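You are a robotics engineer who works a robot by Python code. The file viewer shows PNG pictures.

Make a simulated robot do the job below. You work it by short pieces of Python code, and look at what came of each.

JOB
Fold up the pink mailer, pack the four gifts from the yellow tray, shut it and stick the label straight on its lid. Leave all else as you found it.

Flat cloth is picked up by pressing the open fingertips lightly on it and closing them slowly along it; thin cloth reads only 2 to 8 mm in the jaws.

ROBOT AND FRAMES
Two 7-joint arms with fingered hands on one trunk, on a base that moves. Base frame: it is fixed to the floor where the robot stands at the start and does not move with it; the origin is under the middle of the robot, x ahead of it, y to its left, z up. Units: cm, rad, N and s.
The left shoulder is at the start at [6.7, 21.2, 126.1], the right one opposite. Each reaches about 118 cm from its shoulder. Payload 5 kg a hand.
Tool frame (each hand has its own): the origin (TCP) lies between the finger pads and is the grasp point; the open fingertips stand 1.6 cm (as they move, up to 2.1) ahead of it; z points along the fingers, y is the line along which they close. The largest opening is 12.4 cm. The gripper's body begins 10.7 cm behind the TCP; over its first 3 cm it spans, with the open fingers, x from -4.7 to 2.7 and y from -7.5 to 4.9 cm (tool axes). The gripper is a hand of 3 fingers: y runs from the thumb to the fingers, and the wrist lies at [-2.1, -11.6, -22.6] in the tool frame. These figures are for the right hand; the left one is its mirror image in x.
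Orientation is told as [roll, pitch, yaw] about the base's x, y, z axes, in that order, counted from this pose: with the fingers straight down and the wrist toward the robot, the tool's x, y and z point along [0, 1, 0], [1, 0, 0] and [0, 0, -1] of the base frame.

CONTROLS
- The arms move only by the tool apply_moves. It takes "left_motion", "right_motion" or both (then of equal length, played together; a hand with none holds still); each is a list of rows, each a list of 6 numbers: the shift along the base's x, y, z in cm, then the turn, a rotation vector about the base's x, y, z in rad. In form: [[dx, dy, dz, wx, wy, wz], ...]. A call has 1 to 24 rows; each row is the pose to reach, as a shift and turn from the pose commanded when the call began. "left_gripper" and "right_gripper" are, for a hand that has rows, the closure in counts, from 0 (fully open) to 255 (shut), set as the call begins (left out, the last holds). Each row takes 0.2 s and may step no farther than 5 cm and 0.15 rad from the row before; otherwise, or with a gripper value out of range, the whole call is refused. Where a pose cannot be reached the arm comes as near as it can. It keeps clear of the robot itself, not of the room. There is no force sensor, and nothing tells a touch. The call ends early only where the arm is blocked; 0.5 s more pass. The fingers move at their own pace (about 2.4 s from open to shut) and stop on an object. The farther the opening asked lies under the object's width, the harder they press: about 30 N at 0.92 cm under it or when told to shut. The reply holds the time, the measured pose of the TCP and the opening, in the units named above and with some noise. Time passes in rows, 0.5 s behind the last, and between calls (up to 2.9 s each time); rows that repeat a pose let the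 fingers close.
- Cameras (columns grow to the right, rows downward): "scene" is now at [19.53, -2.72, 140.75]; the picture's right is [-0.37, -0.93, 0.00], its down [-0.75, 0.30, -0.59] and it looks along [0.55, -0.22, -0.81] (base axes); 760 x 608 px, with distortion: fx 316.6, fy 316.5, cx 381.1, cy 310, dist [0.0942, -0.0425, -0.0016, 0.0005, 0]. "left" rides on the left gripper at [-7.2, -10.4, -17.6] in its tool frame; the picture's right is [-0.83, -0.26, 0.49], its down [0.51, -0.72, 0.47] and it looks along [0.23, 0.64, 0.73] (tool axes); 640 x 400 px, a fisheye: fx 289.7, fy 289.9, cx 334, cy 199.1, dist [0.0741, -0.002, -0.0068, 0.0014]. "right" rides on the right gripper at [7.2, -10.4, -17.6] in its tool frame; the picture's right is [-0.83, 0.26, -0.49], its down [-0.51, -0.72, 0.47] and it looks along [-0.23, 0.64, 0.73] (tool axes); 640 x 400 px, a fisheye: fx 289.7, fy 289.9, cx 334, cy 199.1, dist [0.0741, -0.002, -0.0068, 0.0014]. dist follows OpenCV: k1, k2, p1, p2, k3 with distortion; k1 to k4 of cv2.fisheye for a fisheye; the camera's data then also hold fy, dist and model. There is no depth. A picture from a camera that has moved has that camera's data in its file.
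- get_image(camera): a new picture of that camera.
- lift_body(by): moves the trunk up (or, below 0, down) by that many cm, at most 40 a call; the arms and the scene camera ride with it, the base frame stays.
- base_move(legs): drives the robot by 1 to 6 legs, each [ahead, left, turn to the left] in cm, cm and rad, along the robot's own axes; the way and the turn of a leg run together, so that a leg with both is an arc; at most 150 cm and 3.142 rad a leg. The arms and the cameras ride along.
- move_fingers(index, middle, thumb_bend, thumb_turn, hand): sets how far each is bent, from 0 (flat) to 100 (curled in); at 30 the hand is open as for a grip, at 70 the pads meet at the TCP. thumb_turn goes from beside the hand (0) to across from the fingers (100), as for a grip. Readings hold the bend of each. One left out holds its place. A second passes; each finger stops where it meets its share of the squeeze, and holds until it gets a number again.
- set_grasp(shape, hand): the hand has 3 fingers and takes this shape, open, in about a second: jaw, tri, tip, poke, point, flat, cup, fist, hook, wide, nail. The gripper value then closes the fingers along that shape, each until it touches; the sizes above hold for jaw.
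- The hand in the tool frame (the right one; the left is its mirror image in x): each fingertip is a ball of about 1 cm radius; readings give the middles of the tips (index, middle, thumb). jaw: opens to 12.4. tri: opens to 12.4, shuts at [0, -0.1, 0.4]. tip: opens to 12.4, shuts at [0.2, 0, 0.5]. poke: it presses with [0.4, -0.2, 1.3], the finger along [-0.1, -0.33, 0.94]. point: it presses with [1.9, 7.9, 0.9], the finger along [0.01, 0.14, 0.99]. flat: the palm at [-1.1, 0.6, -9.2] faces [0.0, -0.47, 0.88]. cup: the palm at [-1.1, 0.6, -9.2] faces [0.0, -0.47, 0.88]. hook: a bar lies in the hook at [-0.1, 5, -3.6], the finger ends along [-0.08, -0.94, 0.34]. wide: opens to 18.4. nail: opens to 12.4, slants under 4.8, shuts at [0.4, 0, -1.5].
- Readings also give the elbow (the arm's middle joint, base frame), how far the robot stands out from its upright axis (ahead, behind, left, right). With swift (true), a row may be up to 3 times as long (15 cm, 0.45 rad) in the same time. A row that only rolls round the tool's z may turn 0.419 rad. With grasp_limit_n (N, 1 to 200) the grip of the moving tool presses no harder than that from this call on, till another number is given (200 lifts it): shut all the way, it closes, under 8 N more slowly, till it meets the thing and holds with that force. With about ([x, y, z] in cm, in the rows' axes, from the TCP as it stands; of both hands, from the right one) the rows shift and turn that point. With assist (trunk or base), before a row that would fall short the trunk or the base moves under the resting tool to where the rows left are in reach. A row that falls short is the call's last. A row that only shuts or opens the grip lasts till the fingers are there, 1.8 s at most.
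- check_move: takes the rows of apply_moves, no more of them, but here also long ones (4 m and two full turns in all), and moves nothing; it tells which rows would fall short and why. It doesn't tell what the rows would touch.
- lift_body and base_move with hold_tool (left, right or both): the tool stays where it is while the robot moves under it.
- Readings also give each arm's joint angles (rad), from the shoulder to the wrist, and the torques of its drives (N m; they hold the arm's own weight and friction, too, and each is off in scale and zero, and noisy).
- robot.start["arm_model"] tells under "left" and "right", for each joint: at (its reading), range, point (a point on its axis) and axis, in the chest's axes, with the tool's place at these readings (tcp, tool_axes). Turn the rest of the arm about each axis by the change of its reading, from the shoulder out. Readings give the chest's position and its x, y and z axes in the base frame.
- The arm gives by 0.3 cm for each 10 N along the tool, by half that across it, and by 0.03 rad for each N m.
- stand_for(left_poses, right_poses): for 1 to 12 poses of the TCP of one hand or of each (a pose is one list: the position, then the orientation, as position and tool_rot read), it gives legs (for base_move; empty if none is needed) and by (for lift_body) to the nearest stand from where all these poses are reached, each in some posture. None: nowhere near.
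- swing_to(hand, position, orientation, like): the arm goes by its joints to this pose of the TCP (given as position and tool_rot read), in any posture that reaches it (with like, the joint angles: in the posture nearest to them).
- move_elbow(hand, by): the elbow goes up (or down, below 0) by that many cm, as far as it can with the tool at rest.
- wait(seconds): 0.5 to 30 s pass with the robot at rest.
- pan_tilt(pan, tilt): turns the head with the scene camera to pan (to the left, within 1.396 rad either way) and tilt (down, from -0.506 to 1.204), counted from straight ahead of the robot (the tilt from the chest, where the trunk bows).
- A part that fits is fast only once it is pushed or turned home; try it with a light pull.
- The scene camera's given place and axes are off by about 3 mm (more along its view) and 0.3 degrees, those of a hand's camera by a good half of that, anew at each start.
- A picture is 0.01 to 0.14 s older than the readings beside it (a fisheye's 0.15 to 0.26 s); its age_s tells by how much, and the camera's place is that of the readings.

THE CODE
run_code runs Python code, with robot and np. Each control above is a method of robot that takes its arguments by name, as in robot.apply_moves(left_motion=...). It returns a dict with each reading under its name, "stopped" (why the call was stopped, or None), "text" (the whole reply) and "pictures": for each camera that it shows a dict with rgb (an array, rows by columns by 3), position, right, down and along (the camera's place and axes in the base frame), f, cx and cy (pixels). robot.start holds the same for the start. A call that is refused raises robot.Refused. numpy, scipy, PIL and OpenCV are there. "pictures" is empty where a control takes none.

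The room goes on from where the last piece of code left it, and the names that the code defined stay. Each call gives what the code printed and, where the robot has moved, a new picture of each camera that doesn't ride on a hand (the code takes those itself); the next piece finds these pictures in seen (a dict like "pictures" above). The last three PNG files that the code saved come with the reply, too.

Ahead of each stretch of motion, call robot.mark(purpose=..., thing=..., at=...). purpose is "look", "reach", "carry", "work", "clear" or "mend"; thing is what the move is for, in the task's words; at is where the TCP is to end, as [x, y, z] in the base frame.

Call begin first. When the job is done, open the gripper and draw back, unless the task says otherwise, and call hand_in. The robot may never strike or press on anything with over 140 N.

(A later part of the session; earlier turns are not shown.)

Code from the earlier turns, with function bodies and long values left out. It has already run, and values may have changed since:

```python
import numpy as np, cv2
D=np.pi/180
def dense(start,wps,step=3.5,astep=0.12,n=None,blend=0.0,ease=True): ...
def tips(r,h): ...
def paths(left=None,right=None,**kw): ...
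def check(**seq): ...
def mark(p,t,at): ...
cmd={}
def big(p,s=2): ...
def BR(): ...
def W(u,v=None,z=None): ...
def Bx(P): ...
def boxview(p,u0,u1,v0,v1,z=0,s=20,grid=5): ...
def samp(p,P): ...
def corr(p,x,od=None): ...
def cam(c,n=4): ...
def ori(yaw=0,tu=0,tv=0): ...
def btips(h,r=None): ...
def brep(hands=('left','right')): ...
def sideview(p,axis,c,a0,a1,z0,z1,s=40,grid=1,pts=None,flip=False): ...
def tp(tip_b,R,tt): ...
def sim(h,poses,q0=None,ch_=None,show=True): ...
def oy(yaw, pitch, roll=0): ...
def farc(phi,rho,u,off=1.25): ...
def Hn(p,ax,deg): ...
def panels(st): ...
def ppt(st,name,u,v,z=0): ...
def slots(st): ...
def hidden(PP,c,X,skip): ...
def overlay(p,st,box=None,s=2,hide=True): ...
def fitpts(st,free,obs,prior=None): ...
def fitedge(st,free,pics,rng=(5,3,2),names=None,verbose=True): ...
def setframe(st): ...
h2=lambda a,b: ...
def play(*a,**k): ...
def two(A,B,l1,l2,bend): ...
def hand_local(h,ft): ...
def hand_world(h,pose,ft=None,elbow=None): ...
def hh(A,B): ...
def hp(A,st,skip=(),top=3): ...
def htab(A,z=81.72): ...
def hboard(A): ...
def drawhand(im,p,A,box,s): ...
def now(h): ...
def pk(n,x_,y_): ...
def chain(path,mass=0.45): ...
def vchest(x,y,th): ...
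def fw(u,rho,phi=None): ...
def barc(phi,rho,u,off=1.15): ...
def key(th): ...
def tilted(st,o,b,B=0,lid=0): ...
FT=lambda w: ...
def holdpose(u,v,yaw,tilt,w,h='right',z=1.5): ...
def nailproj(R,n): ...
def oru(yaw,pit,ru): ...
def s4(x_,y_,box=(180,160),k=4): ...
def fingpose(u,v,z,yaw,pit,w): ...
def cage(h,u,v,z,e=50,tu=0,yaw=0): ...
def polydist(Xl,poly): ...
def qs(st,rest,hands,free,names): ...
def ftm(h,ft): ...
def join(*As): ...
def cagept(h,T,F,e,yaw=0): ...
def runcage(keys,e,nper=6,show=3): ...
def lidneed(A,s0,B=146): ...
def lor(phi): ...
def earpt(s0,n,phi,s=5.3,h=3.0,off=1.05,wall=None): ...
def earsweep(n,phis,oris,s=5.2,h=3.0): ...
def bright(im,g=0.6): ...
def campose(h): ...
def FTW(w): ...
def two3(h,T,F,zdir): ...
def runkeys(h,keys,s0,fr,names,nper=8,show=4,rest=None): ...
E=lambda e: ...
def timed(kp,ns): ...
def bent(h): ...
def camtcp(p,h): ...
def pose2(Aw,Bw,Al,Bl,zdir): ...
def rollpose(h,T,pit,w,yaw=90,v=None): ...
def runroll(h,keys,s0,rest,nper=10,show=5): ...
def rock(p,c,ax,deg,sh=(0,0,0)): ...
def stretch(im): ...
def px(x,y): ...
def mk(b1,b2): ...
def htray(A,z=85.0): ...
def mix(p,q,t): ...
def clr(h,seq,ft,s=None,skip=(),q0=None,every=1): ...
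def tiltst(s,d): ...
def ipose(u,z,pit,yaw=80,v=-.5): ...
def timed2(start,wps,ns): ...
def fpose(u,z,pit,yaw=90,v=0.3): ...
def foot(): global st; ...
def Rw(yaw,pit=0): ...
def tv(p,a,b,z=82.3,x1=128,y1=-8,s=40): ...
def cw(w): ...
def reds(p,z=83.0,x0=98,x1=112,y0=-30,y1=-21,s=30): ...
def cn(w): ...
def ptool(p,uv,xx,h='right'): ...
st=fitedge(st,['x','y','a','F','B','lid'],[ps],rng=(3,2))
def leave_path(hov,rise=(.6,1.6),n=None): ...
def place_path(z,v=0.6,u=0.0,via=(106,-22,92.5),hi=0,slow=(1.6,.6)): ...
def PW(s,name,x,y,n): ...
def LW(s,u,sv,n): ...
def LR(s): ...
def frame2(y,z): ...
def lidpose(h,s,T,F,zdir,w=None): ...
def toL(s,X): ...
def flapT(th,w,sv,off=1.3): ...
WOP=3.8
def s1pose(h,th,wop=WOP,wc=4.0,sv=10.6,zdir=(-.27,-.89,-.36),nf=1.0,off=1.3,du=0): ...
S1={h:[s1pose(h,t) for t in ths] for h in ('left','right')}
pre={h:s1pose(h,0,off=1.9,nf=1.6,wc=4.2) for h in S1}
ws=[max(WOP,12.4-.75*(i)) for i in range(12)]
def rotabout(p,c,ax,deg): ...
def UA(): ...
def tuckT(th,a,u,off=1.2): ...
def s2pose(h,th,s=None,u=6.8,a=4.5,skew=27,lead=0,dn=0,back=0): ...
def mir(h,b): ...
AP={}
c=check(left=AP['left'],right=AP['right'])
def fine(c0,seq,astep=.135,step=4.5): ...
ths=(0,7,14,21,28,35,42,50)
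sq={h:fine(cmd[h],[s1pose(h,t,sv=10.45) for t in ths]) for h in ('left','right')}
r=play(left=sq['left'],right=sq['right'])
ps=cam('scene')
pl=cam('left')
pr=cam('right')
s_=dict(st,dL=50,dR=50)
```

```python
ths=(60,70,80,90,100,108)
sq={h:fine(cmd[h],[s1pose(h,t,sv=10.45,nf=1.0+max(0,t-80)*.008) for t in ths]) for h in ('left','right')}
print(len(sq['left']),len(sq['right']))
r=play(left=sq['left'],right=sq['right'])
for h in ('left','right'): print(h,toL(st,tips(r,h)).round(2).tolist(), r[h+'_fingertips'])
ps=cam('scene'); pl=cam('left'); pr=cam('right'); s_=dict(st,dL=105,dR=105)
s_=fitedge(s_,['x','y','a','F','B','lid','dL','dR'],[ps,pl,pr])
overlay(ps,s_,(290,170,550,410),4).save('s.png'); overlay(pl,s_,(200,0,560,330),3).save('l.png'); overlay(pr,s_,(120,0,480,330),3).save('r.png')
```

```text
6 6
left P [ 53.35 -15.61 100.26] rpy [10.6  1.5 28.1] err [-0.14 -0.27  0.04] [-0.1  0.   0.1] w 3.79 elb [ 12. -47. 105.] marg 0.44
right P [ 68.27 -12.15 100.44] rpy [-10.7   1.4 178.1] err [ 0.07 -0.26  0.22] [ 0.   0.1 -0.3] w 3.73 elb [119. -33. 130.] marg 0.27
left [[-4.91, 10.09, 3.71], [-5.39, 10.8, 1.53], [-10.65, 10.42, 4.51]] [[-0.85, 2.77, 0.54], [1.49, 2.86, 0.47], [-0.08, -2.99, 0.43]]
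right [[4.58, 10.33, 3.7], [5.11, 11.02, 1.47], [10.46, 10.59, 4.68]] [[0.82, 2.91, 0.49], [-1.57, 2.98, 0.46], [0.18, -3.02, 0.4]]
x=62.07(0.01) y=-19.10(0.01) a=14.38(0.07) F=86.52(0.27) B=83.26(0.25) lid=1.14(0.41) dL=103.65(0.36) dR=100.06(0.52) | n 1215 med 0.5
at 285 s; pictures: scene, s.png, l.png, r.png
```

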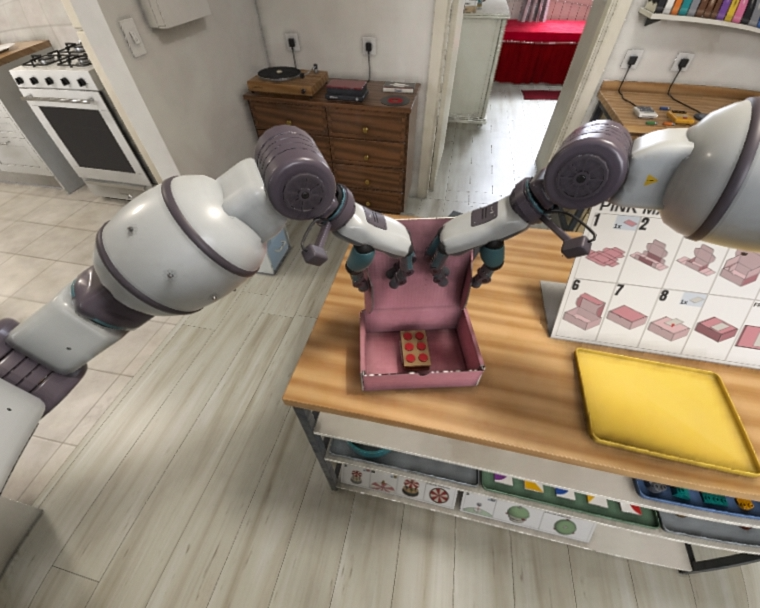

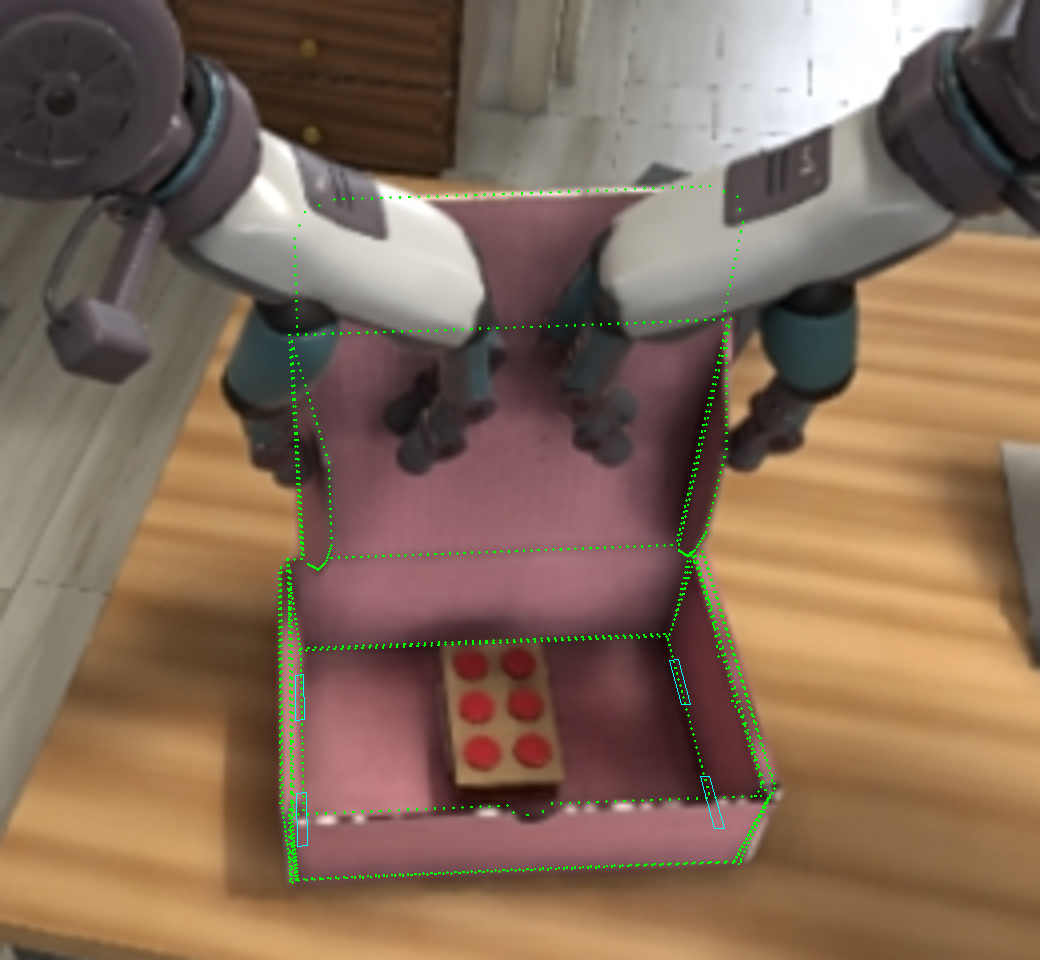

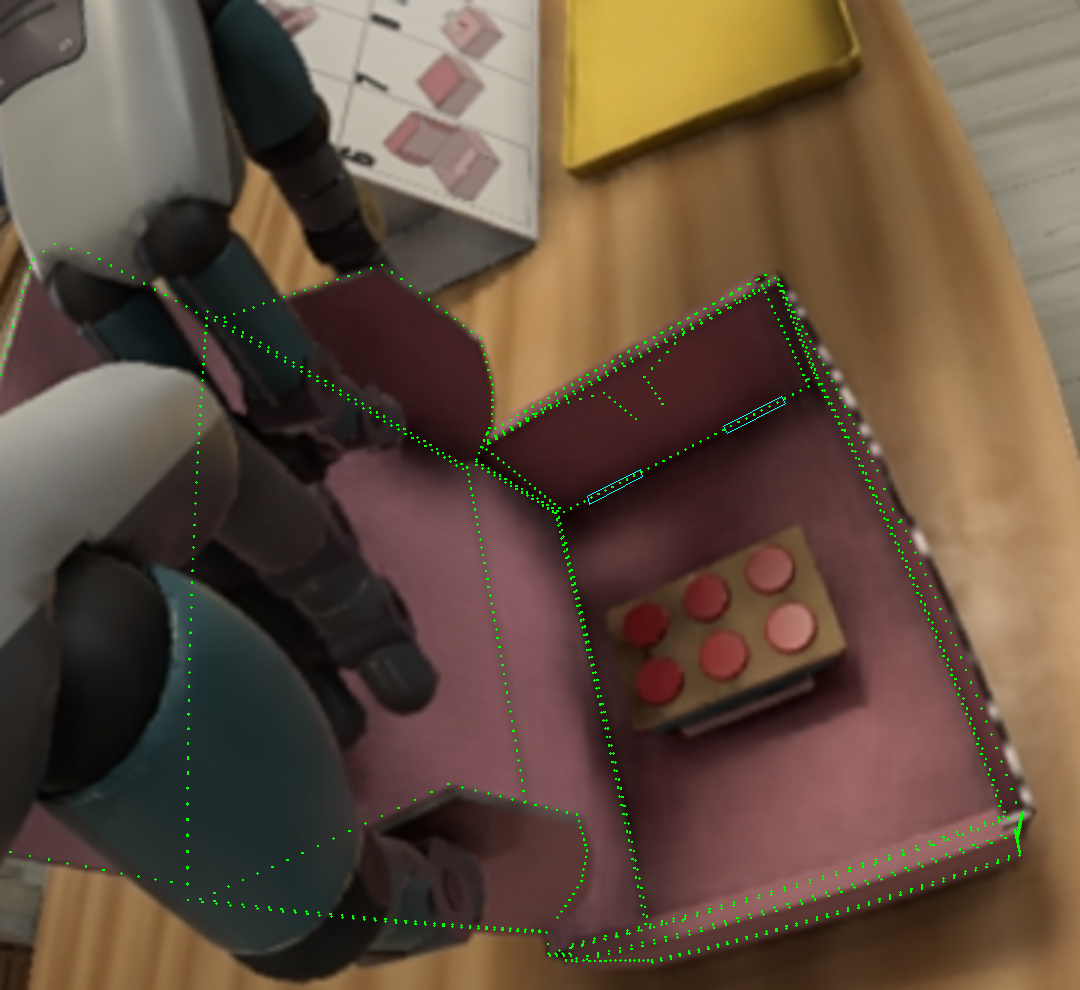

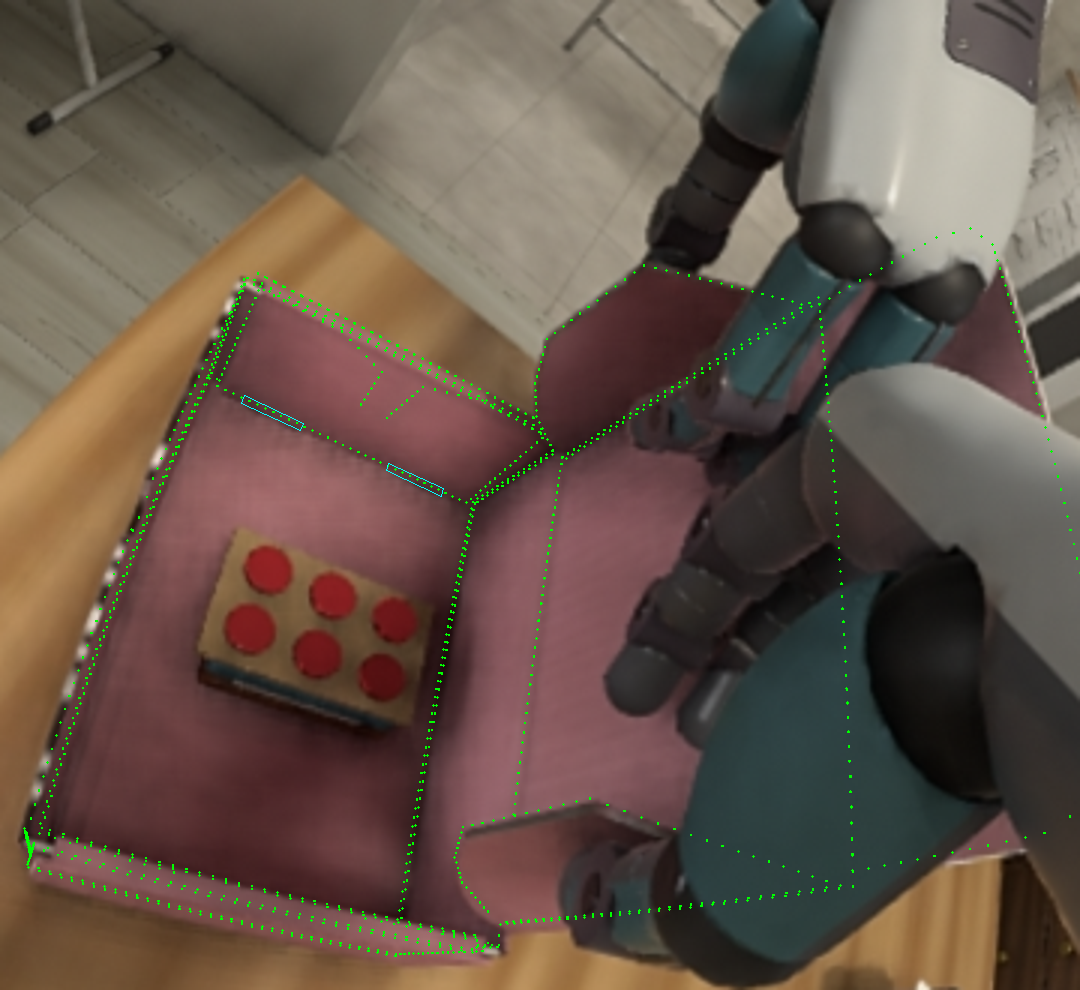

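```python
s_=fitedge(dict(st,dL=103,dR=100),['x','y','a','F','B','lid'],[ps])
st.update(B=83.6,lid=1.3,F=85.0,dL=62,dR=60)
SK=33
rel={h:[s1pose(h,t,sv=10.6,nf=1.5,off=o) for t,o in ((88,1.3),(66,1.5))] for h in ('left','right')}
p0=rel['left'][-1]; t0=s2pose('left',0,skew=SK); tb=s2pose('left',0,skew=SK,back=6.5)
wl=[rel['left'][0],p0,(LW(st,-12.8,16.0,3.4),mix(p0,tb,.3)[1]),(LW(st,-15.0,21.5,1.2),mix(p0,tb,.85)[1]),tb,t0]
L=dense(cmd['left'],wl,step=3.2,blend=1.5,n=19)
def wallpose(h,v,z,pit):
    R=frame2(BR()@mir(h,[-np.cos(pit*D),0,np.sin(pit*D)]),BR()@mir(h,[-np.sin(pit*D),0,-np.cos(pit*D)]))
    return (W(mir(h,[11.17,v,z]))-R@[0,0,.45],R)
wr=wallpose('right',-3.2,5.6,6); p0=rel['right'][-1]
wpR=[rel['right'][0],p0,(W(11.3,2.0,17.2),mix(p0,wr,.3)[1]),(W(11.6,-2.8,12.5),mix(p0,wr,.9)[1]),wr]
Rr=dense(cmd['right'],wpR,step=3.2,blend=2.5,n=19)
clr('left',L,ftm('left',FTW(WOP)),st); clr('right',Rr,ftm('right',FTW(WOP)),st)
print([hh(hand_world('left',a,ftm('left',FTW(WOP))),hand_world('right',b,ftm('right',FTW(WOP))))[0] for a,b in zip(L,Rr)])
def steps(c0,seq):
    o=[];a=c0
    for p in seq: o.append((np.linalg.norm(p[0]-a[0]),np.arccos(np.clip((np.trace(a[1].T@p[1])-1)/2,-1,1)))); a=p
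    return np.array(o).max(0)
print(steps(cmd['left'],L),steps(cmd['right'],Rr)); check(left=L,right=Rr);
```

```text
x=62.08(0.02) y=-19.13(0.02) a=14.35(0.11) F=86.05(0.49) B=83.97(0.37) lid=1.53(0.52) | n 470 med 0.27
0 [-7.9  5.5 18.3] ik 0.0 m 0.44 3 [(-0.4, 'thumb', 'dL'), (0.3, 'middle', 'lid')] tab (16.8, 'index') tray (40.3, 'index') brd (36.7, 'middle')
1 [-8.9  5.6 18.4] ik 0.0 m 0.44 3 [(-1.1, 'thumb', 'dL'), (0.5, 'middle', 'lid')] tab (16.9, 'index') tray (41.2, 'index') brd (37.6, 'middle')
2 [-10.2   5.9  18.4] ik 0.0 m 0.45 3 [(-0.3, 'thumb', 'dL'), (0.5, 'middle', 'lid')] tab (16.9, 'index') tray (42.4, 'index') brd (38.8, 'middle')
3 [-11.    6.   19.4] ik 0.0 m 0.46 3 [(0.2, 'thumb', 'dL'), (0.3, 'middle', 'lid')] tab (18.0, 'thumb') tray (43.7, 'index') brd (40.1, 'middle')
4 [-11.6   6.1  20.8] ik 0.0 m 0.46 3 [(0.1, 'middle', 'lid'), (0.2, 'middle', 'tuck')] tab (19.1, 'thumb') tray (45.1, 'index') brd (41.1, 'index')
5 [-12.2   6.1  22.1] ik 0.0 m 0.46 3 [(-0.2, 'middle', 'tuck'), (-0.0, 'middle', 'lid')] tab (20.3, 'thumb') tray (46.5, 'index') brd (42.0, 'index')
6 [-12.8   6.2  23.3] ik 0.0 m 0.46 3 [(-0.8, 'middle', 'tuck'), (0.7, 'middle', 'lid')] tab (21.5, 'thumb') tray (47.9, 'index') brd (43.0, 'index')
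7 [-13.1   6.6  24.1] ik 0.0 m 0.47 3 [(-0.1, 'middle', 'tuck'), (0.7, 'index', 'tuck')] tab (22.2, 'thumb') tray (48.8, 'index') brd (43.7, 'index')
8 [-13.4   6.9  24.9] ik 0.0 m 0.47 3 [(-0.0, 'index', 'tuck'), (0.9, 'middle', 'tuck')] tab (22.9, 'thumb') tray (49.8, 'index') brd (44.4, 'index')
9 [-13.7   7.3  25.6] ik 0.0 m 0.46 3 [(0.2, 'index', 'tuck'), (1.6, 'middle', 'tuck')] tab (23.7, 'thumb') tray (50.7, 'index') brd (45.1, 'index')
10 [-14.    7.7  26.4] ik 0.0 m 0.45 3 [(0.7, 'index', 'tuck'), (2.3, 'middle', 'tuck')] tab (24.6, 'thumb') tray (51.7, 'index') brd (45.8, 'index')
11 [-14.4   8.1  27.1] ik 0.0 m 0.44 3 [(1.4, 'index', 'tuck'), (3.0, 'middle', 'tuck')] tab (25.4, 'thumb') tray (52.6, 'index') brd (46.4, 'index')
12 [-14.7   8.5  27.9] ik 0.0 m 0.43 3 [(2.3, 'index', 'tuck'), (3.6, 'middle', 'tuck')] tab (26.0, 'middle') tray (53.6, 'index') brd (47.0, 'index')
13 [-14.9   8.9  28.6] ik 0.0 m 0.41 3 [(3.2, 'index', 'tuck'), (4.2, 'middle', 'tuck')] tab (26.5, 'middle') tray (54.4, 'thumb') brd (47.6, 'index')
14 [-13.9   9.5  29.3] ik 0.0 m 0.4 3 [(3.1, 'index', 'tuck'), (3.8, 'middle', 'tuck')] tab (26.9, 'middle') tray (53.8, 'thumb') brd (46.9, 'index')
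15 [-12.4  10.2  29.6] ik 0.0 m 0.38 3 [(3.0, 'index', 'tuck'), (3.1, 'middle', 'tuck')] tab (27.0, 'middle') tray (52.7, 'thumb') brd (45.8, 'index')
16 [-9.6 10.1 27.9] ik 0.0 m 0.38 3 [(1.8, 'index', 'tuck'), (1.8, 'middle', 'tuck')] tab (25.3, 'middle') tray (49.5, 'thumb') brd (42.8, 'index')
17 [-7.8 10.  26.8] ik 0.0 m 0.38 3 [(1.7, 'index', 'tuck'), (1.8, 'middle', 'tuck')] tab (24.1, 'middle') tray (47.3, 'thumb') brd (40.8, 'index')
18 [-7.2 10.  26.4] ik 0.0 m 0.38 3 [(1.7, 'index', 'tuck'), (1.8, 'middle', 'tuck')] tab (23.7, 'middle') tray (46.6, 'thumb') brd (40.1, 'index')
0 [ 7.7  5.5 18.3] ik 0.0 m 0.3 6 [(-0.0, 'thumb', 'dR'), (0.3, 'middle', 'lid')] tab (16.8, 'index') tray (27.0, 'thumb') brd (22.3, 'thumb')
1 [ 8.1  5.5 18.3] ik 0.0 m 0.35 6 [(-0.4, 'thumb', 'dR'), (0.3, 'middle', 'lid')] tab (16.8, 'index') tray (26.7, 'thumb') brd (21.9, 'thumb')
2 [ 8.7  5.6 18.4] ik 0.0 m 0.44 6 [(-0.8, 'thumb', 'dR'), (0.4, 'middle', 'lid')] tab (16.8, 'index') tray (26.3, 'thumb') brd (21.2, 'thumb')
3 [ 9.3  5.7 18.4] ik 0.0 m 0.47 3 [(-1.2, 'thumb', 'dR'), (0.5, 'middle', 'lid')] tab (16.9, 'index') tray (25.8, 'thumb') brd (20.5, 'thumb')
4 [ 9.9  5.7 18.3] ik 0.0 m 0.48 3 [(-0.9, 'thumb', 'dR'), (0.6, 'middle', 'lid')] tab (16.8, 'index') tray (25.3, 'thumb') brd (19.9, 'thumb')
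5 [10.3  5.3 18.2] ik 0.0 m 0.48 3 [(-0.6, 'thumb', 'dR'), (1.1, 'middle', 'lid')] tab (16.7, 'index') tray (24.8, 'thumb') brd (19.4, 'thumb')
6 [10.7  4.5 17.9] ik 0.0 m 0.48 3 [(-0.7, 'thumb', 'dR'), (1.9, 'middle', 'lid')] tab (16.5, 'index') tray (24.2, 'thumb') brd (19.2, 'thumb')
7 [11.   3.3 17.5] ik 0.0 m 0.47 3 [(-0.9, 'thumb', 'dR'), (3.0, 'middle', 'dR')] tab (16.1, 'index') tray (23.4, 'thumb') brd (19.2, 'thumb')
8 [11.2  2.  16.8] ik 0.0 m 0.46 3 [(0.2, 'thumb', 'dR'), (3.4, 'middle', 'dR')] tab (15.5, 'thumb') tray (22.6, 'thumb') brd (19.2, 'thumb')
9 [11.4  0.8 16. ] ik 0.0 m 0.46 3 [(1.4, 'thumb', 'dR'), (3.9, 'middle', 'dR')] tab (14.6, 'thumb') tray (21.7, 'thumb') brd (19.3, 'thumb')
10 [11.4 -0.3 15. ] ik 0.0 m 0.46 3 [(2.4, 'thumb', 'dR'), (4.3, 'middle', 'dR')] tab (13.5, 'thumb') tray (20.8, 'thumb') brd (18.8, 'wrist')
11 [11.5 -1.3 13.9] ik 0.0 m 0.46 3 [(3.5, 'thumb', 'dR'), (4.8, 'middle', 'dR')] tab (12.4, 'thumb') tray (19.8, 'thumb') brd (18.1, 'wrist')
12 [11.5 -2.1 12.7] ik 0.0 m 0.47 3 [(4.3, 'thumb', 'brR'), (4.3, 'thumb', 'oR')] tab (11.1, 'thumb') tray (19.0, 'thumb') brd (17.3, 'wrist')
13 [11.5 -2.7 11.4] ik 0.0 m 0.47 3 [(3.2, 'thumb', 'brR'), (3.2, 'thumb', 'oR')] tab (9.8, 'thumb') tray (18.2, 'thumb') brd (16.7, 'wrist')
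14 [11.4 -3.  10. ] ik 0.0 m 0.48 3 [(2.1, 'thumb', 'brR'), (2.1, 'thumb', 'oR')] tab (8.4, 'thumb') tray (17.5, 'thumb') brd (16.0, 'wrist')
15 [11.4 -3.1  8.4] ik 0.0 m 0.49 3 [(1.5, 'thumb', 'brR'), (1.5, 'thumb', 'oR')] tab (6.8, 'thumb') tray (17.0, 'thumb') brd (15.3, 'wrist')
16 [11.3 -3.1  7.1] ik 0.0 m 0.5 3 [(1.4, 'thumb', 'oR'), (1.5, 'index', 'iR')] tab (5.5, 'thumb') tray (16.6, 'thumb') brd (14.6, 'wrist')
17 [11.2 -3.2  6.3] ik 0.0 m 0.51 3 [(1.3, 'thumb', 'oR'), (1.5, 'index', 'iR')] tab (4.7, 'thumb') tray (16.4, 'thumb') brd (14.2, 'wrist')
18 [11.2 -3.2  6. ] ik 0.0 m 0.51 3 [(1.3, 'thumb', 'oR'), (1.5, 'index', 'iR')] tab (4.4, 'thumb') tray (16.4, 'thumb') brd (14.0, 'wrist')
[3.4, 4.9, 6.7, 8.5, 10.0, 11.4, 12.9, 14.5, 16.1, 17.7, 19.3, 21.0, 22.5, 23.2, 22.8, 22.3, 19.7, 18.0, 17.5]
[3.25 0.15] [1.52 0.06]
every row is in reach
left fingertips at the last pose, as now bent (base frame): [[53.0, -8.2, 108.5], [51.8, -8.6, 106.6], [53.9, -14.0, 108.5]]
right fingertips at the last pose, as now bent (base frame): [[71.1, -21.1, 87.9], [70.5, -18.7, 87.9], [76.6, -19.1, 87.4]]
at 285 s; pictures: scene
```

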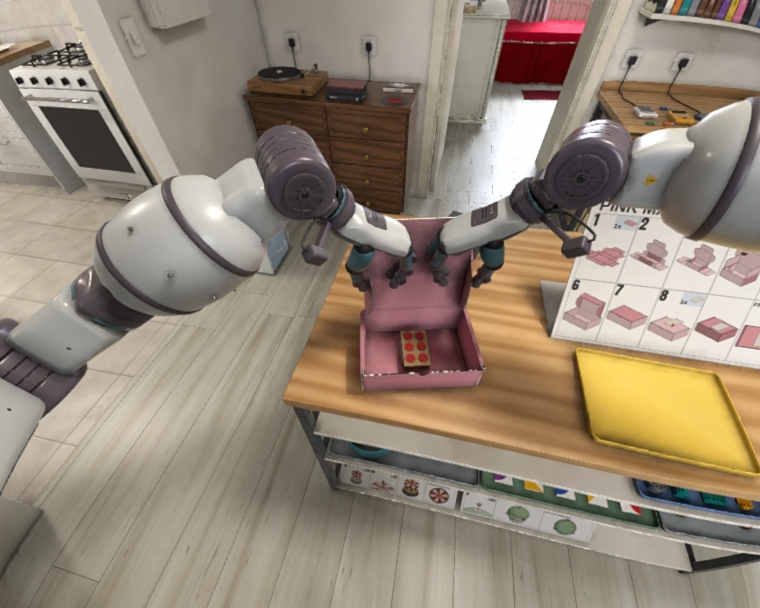

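```python
rel={h:[s1pose(h,t,sv=10.6,nf=1.6,off=o) for t,o in ((95,1.3),(80,1.3),(66,1.5))] for h in ('left','right')}
st.update(x=62.08,y=-19.12,a=14.2); setframe(st)
t0=s2pose('left',0,skew=SK); tb=s2pose('left',0,skew=SK,back=5.0); p0=rel['left'][-1]
L=fine(cmd['left'],rel['left']); Rr=fine(cmd['right'],rel['right']); print(len(L),len(Rr))
wl=[(LW(st,-12.8,13.8,4.4),mix(p0,tb,.12)[1]),(LW(st,-16.0,17.5,3.2),mix(p0,tb,.45)[1]),(LW(st,-15.5,21.3,.6),mix(p0,tb,.88)[1]),tb]
L+=dense(L[-1],wl,step=3.2,blend=1.5,n=15)
wr=wallpose('right',-3.2,5.6,6); wr0=wallpose('right',-3.2,10.0,6); p0=rel['right'][-1]
Rr+=dense(Rr[-1],[(W(12.4,3.2,18.2),mix(p0,wr,.15)[1]),(W(12.0,-2.2,15),mix(p0,wr,.8)[1]),wr0],step=3.2,blend=2.5,n=11); Rr+=[wr0]*(len(L)-len(Rr))
clr('left',L,ftm('left',FTW(WOP)),st); clr('right',Rr[:14],ftm('right',FTW(WOP)),st)
print(steps(cmd['left'],L),steps(cmd['right'],Rr)); check(left=L,right=Rr);
```

```text
3 3
0 [-8.3  5.7 18.4] ik 0.0 m 0.44 3 [(-0.9, 'thumb', 'dL'), (0.4, 'middle', 'lid')] tab (16.9, 'index') tray (40.8, 'index') brd (37.2, 'middle')
1 [-9.3  5.8 18.4] ik 0.0 m 0.44 3 [(-1.2, 'thumb', 'dL'), (0.4, 'middle', 'lid')] tab (16.9, 'index') tray (41.7, 'index') brd (38.1, 'middle')
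2 [-10.3   6.2  18.4] ik 0.0 m 0.45 3 [(-0.0, 'thumb', 'dL'), (0.4, 'middle', 'lid')] tab (16.8, 'index') tray (42.7, 'index') brd (39.1, 'middle')
3 [-10.7   6.   18.8] ik 0.0 m 0.45 3 [(0.2, 'thumb', 'dL'), (0.5, 'middle', 'lid')] tab (17.3, 'index') tray (43.1, 'index') brd (39.7, 'middle')
4 [-11.8   5.5  20.1] ik 0.0 m 0.43 3 [(0.7, 'thumb', 'dL'), (1.0, 'middle', 'lid')] tab (18.6, 'thumb') tray (44.6, 'index') brd (41.3, 'middle')
5 [-13.1   5.1  21.6] ik 0.0 m 0.43 3 [(0.3, 'middle', 'dL'), (1.2, 'middle', 'lid')] tab (19.9, 'thumb') tray (46.6, 'index') brd (43.0, 'index')
6 [-13.8   5.5  22.4] ik 0.0 m 0.44 3 [(0.6, 'middle', 'dL'), (0.6, 'middle', 'tuck')] tab (20.7, 'thumb') tray (48.1, 'index') brd (44.0, 'index')
7 [-14.6   5.8  23.3] ik 0.0 m 0.44 3 [(0.9, 'middle', 'tuck'), (1.8, 'middle', 'dL')] tab (21.4, 'thumb') tray (49.5, 'index') brd (45.0, 'index')
8 [-15.3   6.2  24.1] ik 0.0 m 0.45 3 [(1.8, 'index', 'tuck'), (2.1, 'middle', 'tuck')] tab (22.2, 'thumb') tray (50.8, 'index') brd (46.2, 'index')
9 [-16.    6.6  25. ] ik 0.0 m 0.45 3 [(2.0, 'index', 'tuck'), (3.3, 'middle', 'tuck')] tab (23.0, 'thumb') tray (52.0, 'index') brd (47.2, 'index')
10 [-15.9   7.1  25.6] ik 0.0 m 0.45 3 [(2.2, 'index', 'tuck'), (3.7, 'middle', 'tuck')] tab (23.7, 'thumb') tray (52.7, 'index') brd (47.5, 'index')
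11 [-15.8   7.7  26.3] ik 0.0 m 0.44 3 [(2.4, 'index', 'tuck'), (4.0, 'middle', 'tuck')] tab (24.4, 'thumb') tray (53.3, 'index') brd (47.7, 'index')
12 [-15.7   8.2  26.9] ik 0.0 m 0.43 3 [(2.6, 'index', 'tuck'), (4.3, 'middle', 'tuck')] tab (25.2, 'thumb') tray (53.9, 'index') brd (47.9, 'index')
13 [-15.6   8.7  27.6] ik 0.0 m 0.42 3 [(3.1, 'index', 'tuck'), (4.6, 'middle', 'tuck')] tab (25.7, 'middle') tray (54.5, 'index') brd (48.2, 'index')
14 [-15.5   9.3  28.2] ik 0.0 m 0.4 3 [(3.8, 'index', 'tuck'), (4.9, 'middle', 'tuck')] tab (26.1, 'middle') tray (55.0, 'thumb') brd (48.4, 'index')
15 [-13.8   9.8  28.7] ik 0.0 m 0.38 3 [(3.0, 'index', 'tuck'), (3.8, 'middle', 'tuck')] tab (26.3, 'middle') tray (53.6, 'thumb') brd (47.1, 'index')
16 [-12.   10.1  29. ] ik 0.0 m 0.37 3 [(2.4, 'index', 'tuck'), (2.7, 'middle', 'tuck')] tab (26.4, 'middle') tray (52.1, 'thumb') brd (45.5, 'index')
17 [-11.4  10.2  29.1] ik 0.0 m 0.36 3 [(2.3, 'index', 'tuck'), (2.3, 'thumb', 'tuck')] tab (26.4, 'middle') tray (51.7, 'thumb') brd (45.0, 'index')
0 [ 8.6  5.4 18.4] ik 0.0 m 0.44 6 [(-0.7, 'thumb', 'dR'), (0.6, 'middle', 'lid')] tab (16.9, 'index') tray (26.4, 'thumb') brd (21.5, 'thumb')
1 [ 9.6  5.5 18.4] ik 0.0 m 0.47 3 [(-1.1, 'thumb', 'dR'), (0.6, 'middle', 'lid')] tab (16.9, 'index') tray (25.7, 'thumb') brd (20.3, 'thumb')
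2 [10.6  5.8 18.4] ik 0.0 m 0.5 3 [(-0.1, 'thumb', 'dR'), (0.6, 'middle', 'lid')] tab (16.8, 'index') tray (24.9, 'thumb') brd (19.1, 'thumb')
3 [10.9  5.4 18.3] ik 0.0 m 0.5 3 [(-0.1, 'thumb', 'dR'), (1.0, 'middle', 'lid')] tab (16.8, 'index') tray (24.6, 'thumb') brd (18.9, 'thumb')
4 [11.6  4.3 18.2] ik 0.0 m 0.48 3 [(-0.0, 'thumb', 'dR'), (2.0, 'middle', 'dR')] tab (16.8, 'index') tray (23.8, 'thumb') brd (18.6, 'thumb')
5 [12.   3.1 17.8] ik 0.0 m 0.47 3 [(0.1, 'thumb', 'dR'), (2.3, 'middle', 'dR')] tab (16.4, 'index') tray (23.0, 'thumb') brd (18.6, 'thumb')
6 [12.2  1.8 17.3] ik 0.0 m 0.47 3 [(1.0, 'thumb', 'dR'), (2.7, 'middle', 'dR')] tab (15.9, 'thumb') tray (22.2, 'thumb') brd (18.7, 'thumb')
7 [12.2  0.5 16.6] ik 0.0 m 0.46 3 [(2.0, 'thumb', 'dR'), (3.4, 'middle', 'dR')] tab (15.2, 'thumb') tray (21.5, 'thumb') brd (18.9, 'thumb')
8 [12.1 -0.7 15.8] ik 0.0 m 0.46 3 [(3.0, 'thumb', 'dR'), (4.0, 'middle', 'dR')] tab (14.3, 'thumb') tray (20.7, 'thumb') brd (18.7, 'wrist')
9 [11.9 -1.7 14.7] ik 0.0 m 0.47 3 [(3.9, 'thumb', 'dR'), (4.6, 'middle', 'dR')] tab (13.2, 'thumb') tray (20.0, 'thumb') brd (17.9, 'wrist')
10 [11.7 -2.4 13.5] ik 0.0 m 0.47 3 [(4.7, 'thumb', 'dR'), (5.1, 'thumb', 'brR')] tab (12.0, 'thumb') tray (19.3, 'thumb') brd (17.5, 'wrist')
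11 [11.5 -2.8 12.2] ik 0.0 m 0.47 3 [(3.8, 'thumb', 'brR'), (3.8, 'thumb', 'oR')] tab (10.6, 'thumb') tray (18.6, 'thumb') brd (16.8, 'wrist')
12 [11.3 -3.1 10.9] ik 0.0 m 0.48 3 [(2.6, 'thumb', 'brR'), (2.6, 'thumb', 'oR')] tab (9.3, 'thumb') tray (18.1, 'thumb') brd (16.1, 'wrist')
13 [11.2 -3.2 10.4] ik 0.0 m 0.49 3 [(2.3, 'thumb', 'brR'), (2.3, 'thumb', 'oR')] tab (8.8, 'thumb') tray (17.9, 'thumb') brd (15.9, 'wrist')
[2.04 0.16] [1.48 0.12]
every row is in reach
left fingertips at the last pose, as now bent (base frame): [[48.7, -9.3, 111.2], [47.5, -9.7, 109.3], [49.7, -15.1, 111.2]]
right fingertips at the last pose, as now bent (base frame): [[71.1, -21.0, 92.3], [70.5, -18.7, 92.3], [76.6, -18.9, 91.8]]
at 285 s; pictures: scene
```

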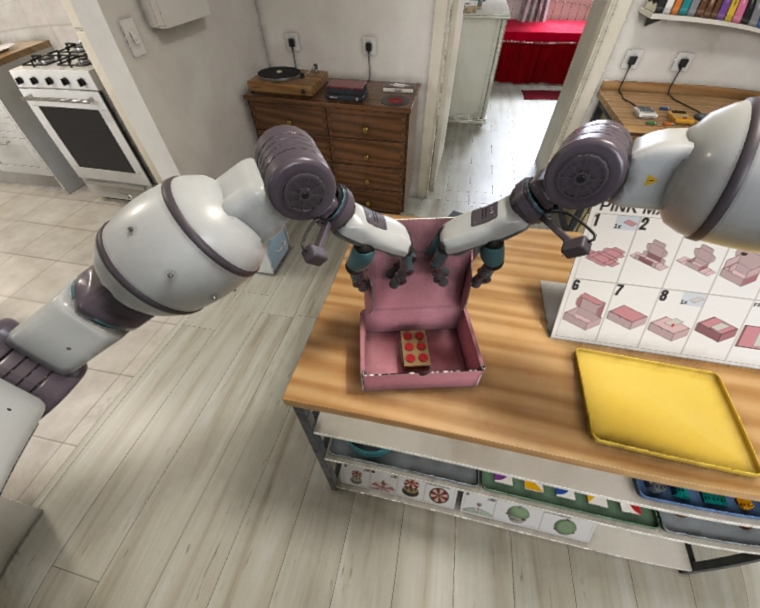

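```python
L=fine(cmd['left'],rel['left']); Rr=fine(cmd['right'],rel['right'])
L+=dense(L[-1],wl,step=3.2,blend=1.5,n=17)
Rr+=dense(Rr[-1],[(W(13.0,3.4,18.3),mix(p0,wr,.15)[1]),(W(12.2,-2.2,15),mix(p0,wr,.8)[1]),wr0],step=3.2,blend=2.5,n=14); Rr+=[wr0]*(len(L)-len(Rr))
print(steps(cmd['left'],L),steps(cmd['right'],Rr))
mark('reach','tuck flap of the pink mailer',tb[0])
r=play(left=L,right=Rr)
ps=cam('scene'); pl=cam('left'); pr=cam('right')
s_=fitedge(dict(st),['x','y','a','F','B','lid','dL','dR','tuck'],[ps],rng=(8,5,3,2))
s2_=fitedge(dict(s_),['x','y','a','F','B','lid','dL','dR','tuck'],[ps,pl,pr])
overlay(ps,s_,(290,170,550,410),4).save('s.png'); overlay(pl,s_,None,2).save('l.png'); overlay(pr,s_,None,2).save('r.png')
```

```text
[2.07 0.14] [1.23 0.12]
left P [ 48.68 -12.2  111.13] rpy [-57.2   5.2 104.5] err [ 0.12 -0.18  0.13] [ 0.  -0.2  0.3] w 3.82 elb [  8. -57. 100.] marg 0.35
right P [ 73.87 -19.56  92.41] rpy [  -0.1   -5.8 -165.8] err [ 0.13 -0.09  0.04] [ 0.1 -0.1 -0. ] w 3.58 elb [123. -37. 125.] marg 0.48
x=62.11(0.02) y=-18.99(0.02) a=13.63(0.10) F=85.47(0.50) B=84.45(0.38) lid=0.07(0.56) dL=52.33(0.78) dR=56.13(1.73) tuck=4.09(0.68) | n 507 med 0.28
x=62.14(0.01) y=-18.97(0.02) a=13.75(0.07) F=85.10(0.34) B=85.35(0.31) lid=-0.91(0.46) dL=52.38(0.49) dR=55.82(0.47) tuck=2.64(0.50) | n 1099 med 0.4
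at 290 s; pictures: scene, s.png, l.png, r.png
```

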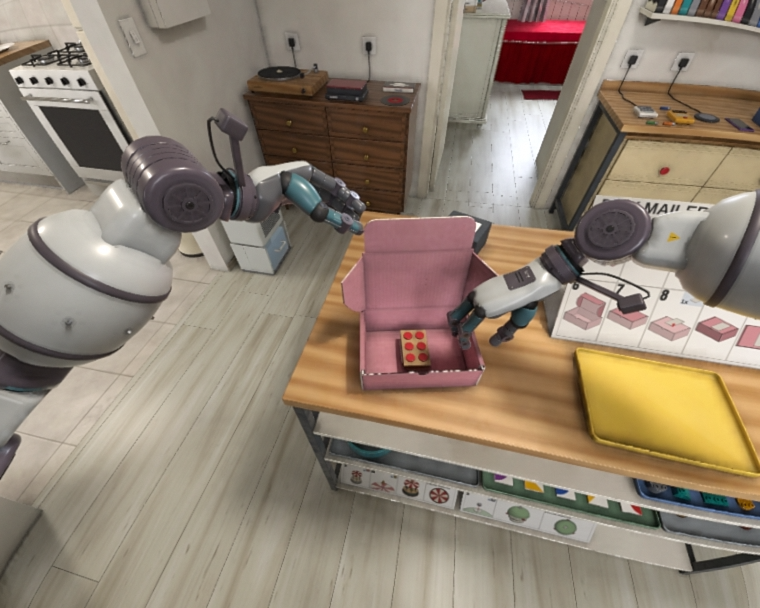

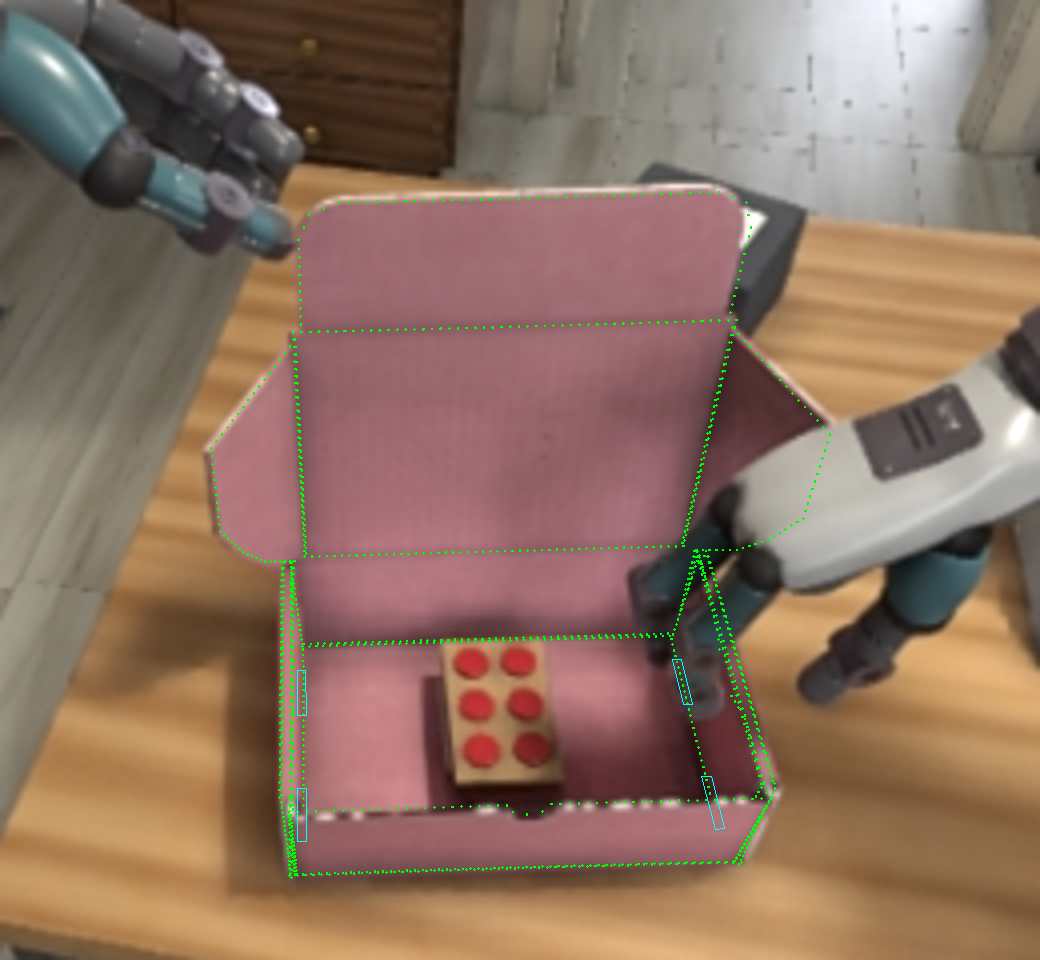

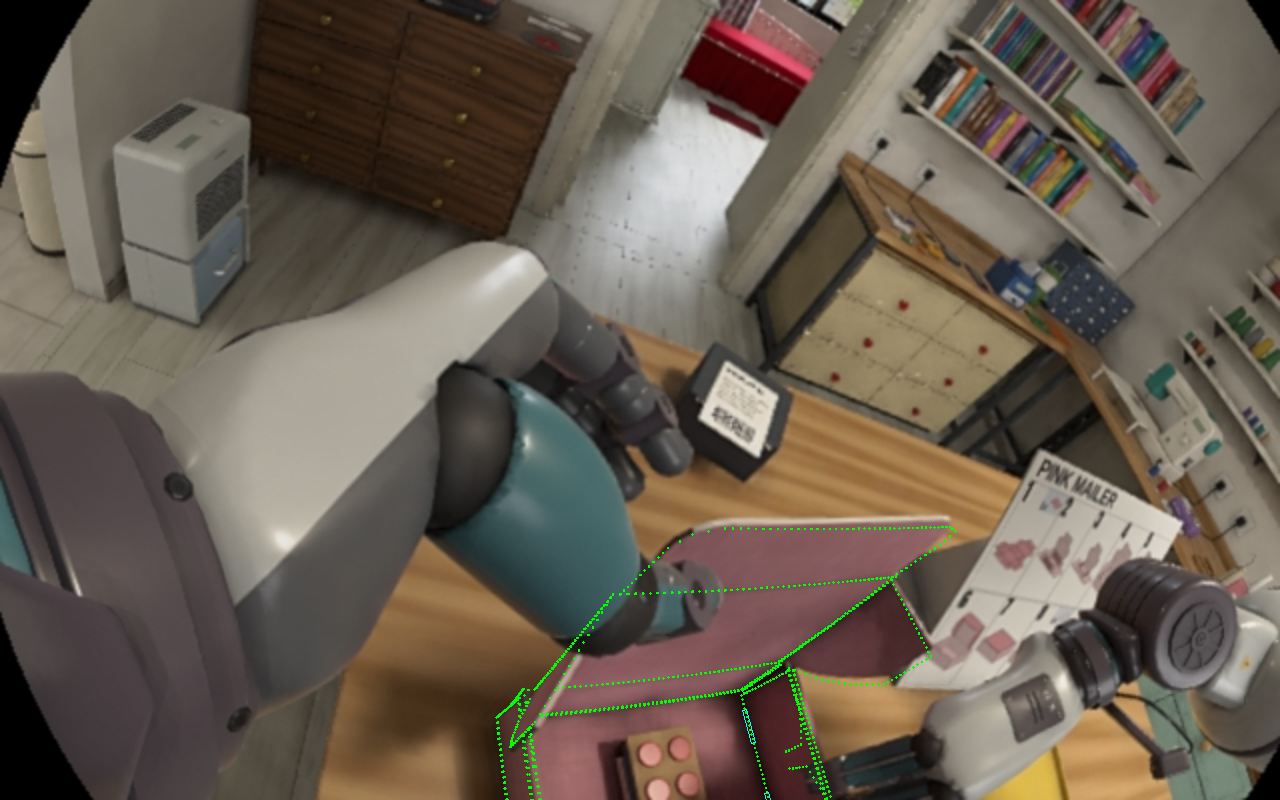

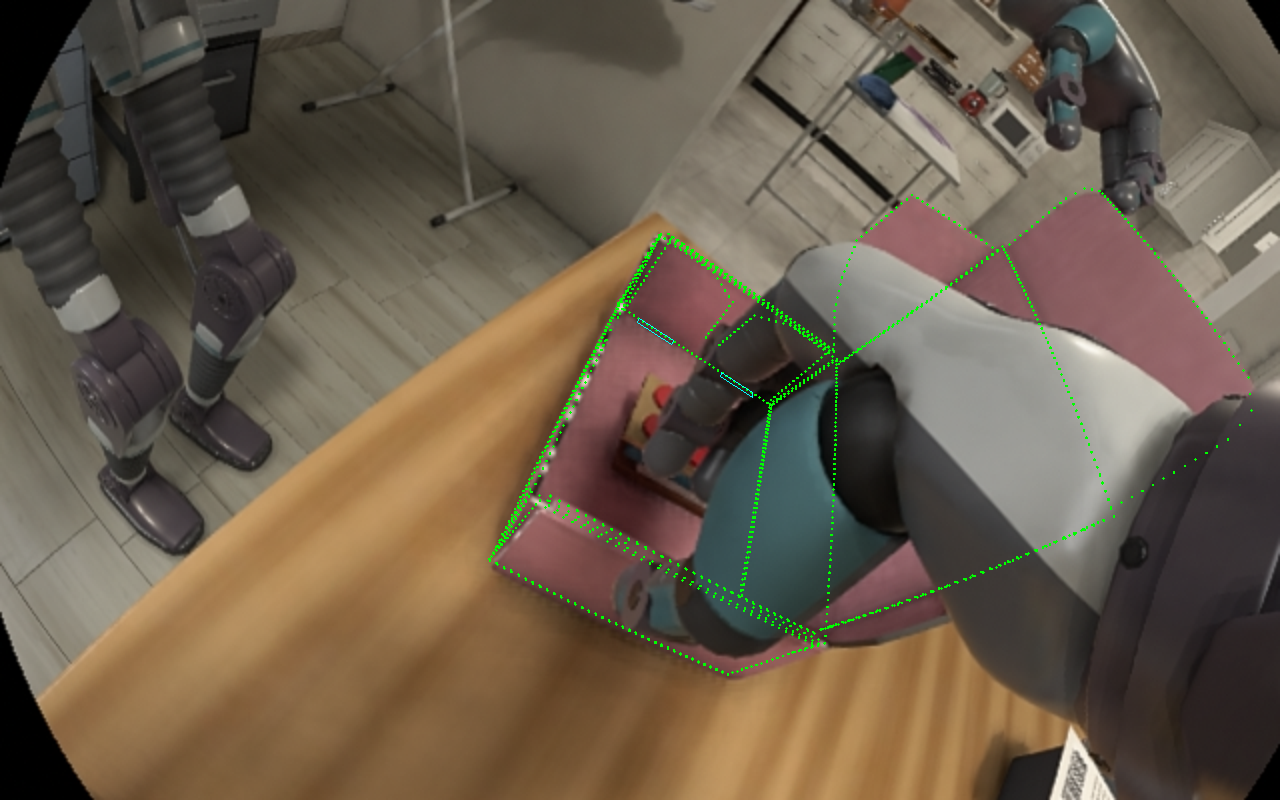

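```python
s3_=fitedge(dict(s2_),['x','y','z','a','F','B','lid','dL','dR','tuck'],[pl,pr])
st.update(x=62.12,y=-19.0,a=13.65,F=85.2,B=84.6,lid=0.0,dL=52.4,dR=56,tuck=0); setframe(st)
t0=s2pose('left',0,skew=SK,lead=1); wr=wallpose('right',-3.2,5.7,6)
L=timed2(cmd['left'],[t0],[3]); Rr=timed2(cmd['right'],[wr],[3])
mark('reach','tuck flap of the pink mailer',t0[0])
r=play(left=L,right=Rr)
print(toL(st,tips(r,'left')).round(2).tolist(), Bx(tips(r,'right')).round(2).tolist())
r=play(left=[t0],right=[wr],lg=255,rg=255,grasp_limit_n=25)
print(toL(st,tips(r,'left')).round(2).tolist(), Bx(tips(r,'right')).round(2).tolist())
ps=cam('scene'); pl=cam('left'); pr=cam('right')
overlay(ps,st,(290,170,550,410),4).save('s.png'); overlay(pl,st,None,2).save('l.png'); overlay(pr,st,None,2).save('r.png')
```

```text
x=62.27(0.02) y=-18.96(0.02) z=82.04(0.02) a=14.11(0.09) F=86.83(0.36) B=86.38(0.33) lid=-2.28(0.47) dL=50.33(0.70) dR=56.43(0.50) tuck=1.96(0.53) | n 587 med 0.33
left P [ 52.84 -11.29 108.32] rpy [-57.3   4.6 104. ] err [ 0.04 -0.24  0.03] [-0.2 -0.3  0.4] w 3.82 elb [ 11. -56.  97.] marg 0.36
right P [ 73.78 -19.47  88.12] rpy [  -0.1   -5.8 -166.3] err [ 0.   -0.01  0.05] [ 0.1 -0.2  0.1] w 3.58 elb [122. -36. 123.] marg 0.51
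[[-6.3, 19.76, -2.62], [-7.63, 17.82, -2.73], [-6.96, 18.98, 3.16]] [[8.28, -4.03, 6.01], [8.25, -1.63, 5.92], [14.09, -3.2, 5.51]]
left P [ 52.87 -11.34 108.33] rpy [-57.3   4.6 104. ] err [ 0.07 -0.29  0.04] [-0.2 -0.3  0.4] w 0.0 elb [ 11. -56.  97.] marg 0.36
right P [ 73.78 -19.45  88.09] rpy [  -0.1   -5.8 -166.4] err [0.   0.01 0.02] [ 0.1 -0.2 -0. ] w 0.2 elb [122. -36. 123.] marg 0.51
[[-6.3, 19.71, -0.35], [-7.71, 17.67, -0.54], [-6.85, 19.14, 1.45]] [[10.23, -4.21, 5.67], [10.03, -1.65, 5.78], [12.56, -3.29, 5.66]]
at 293 s; pictures: scene, s.png, l.png, r.png
```

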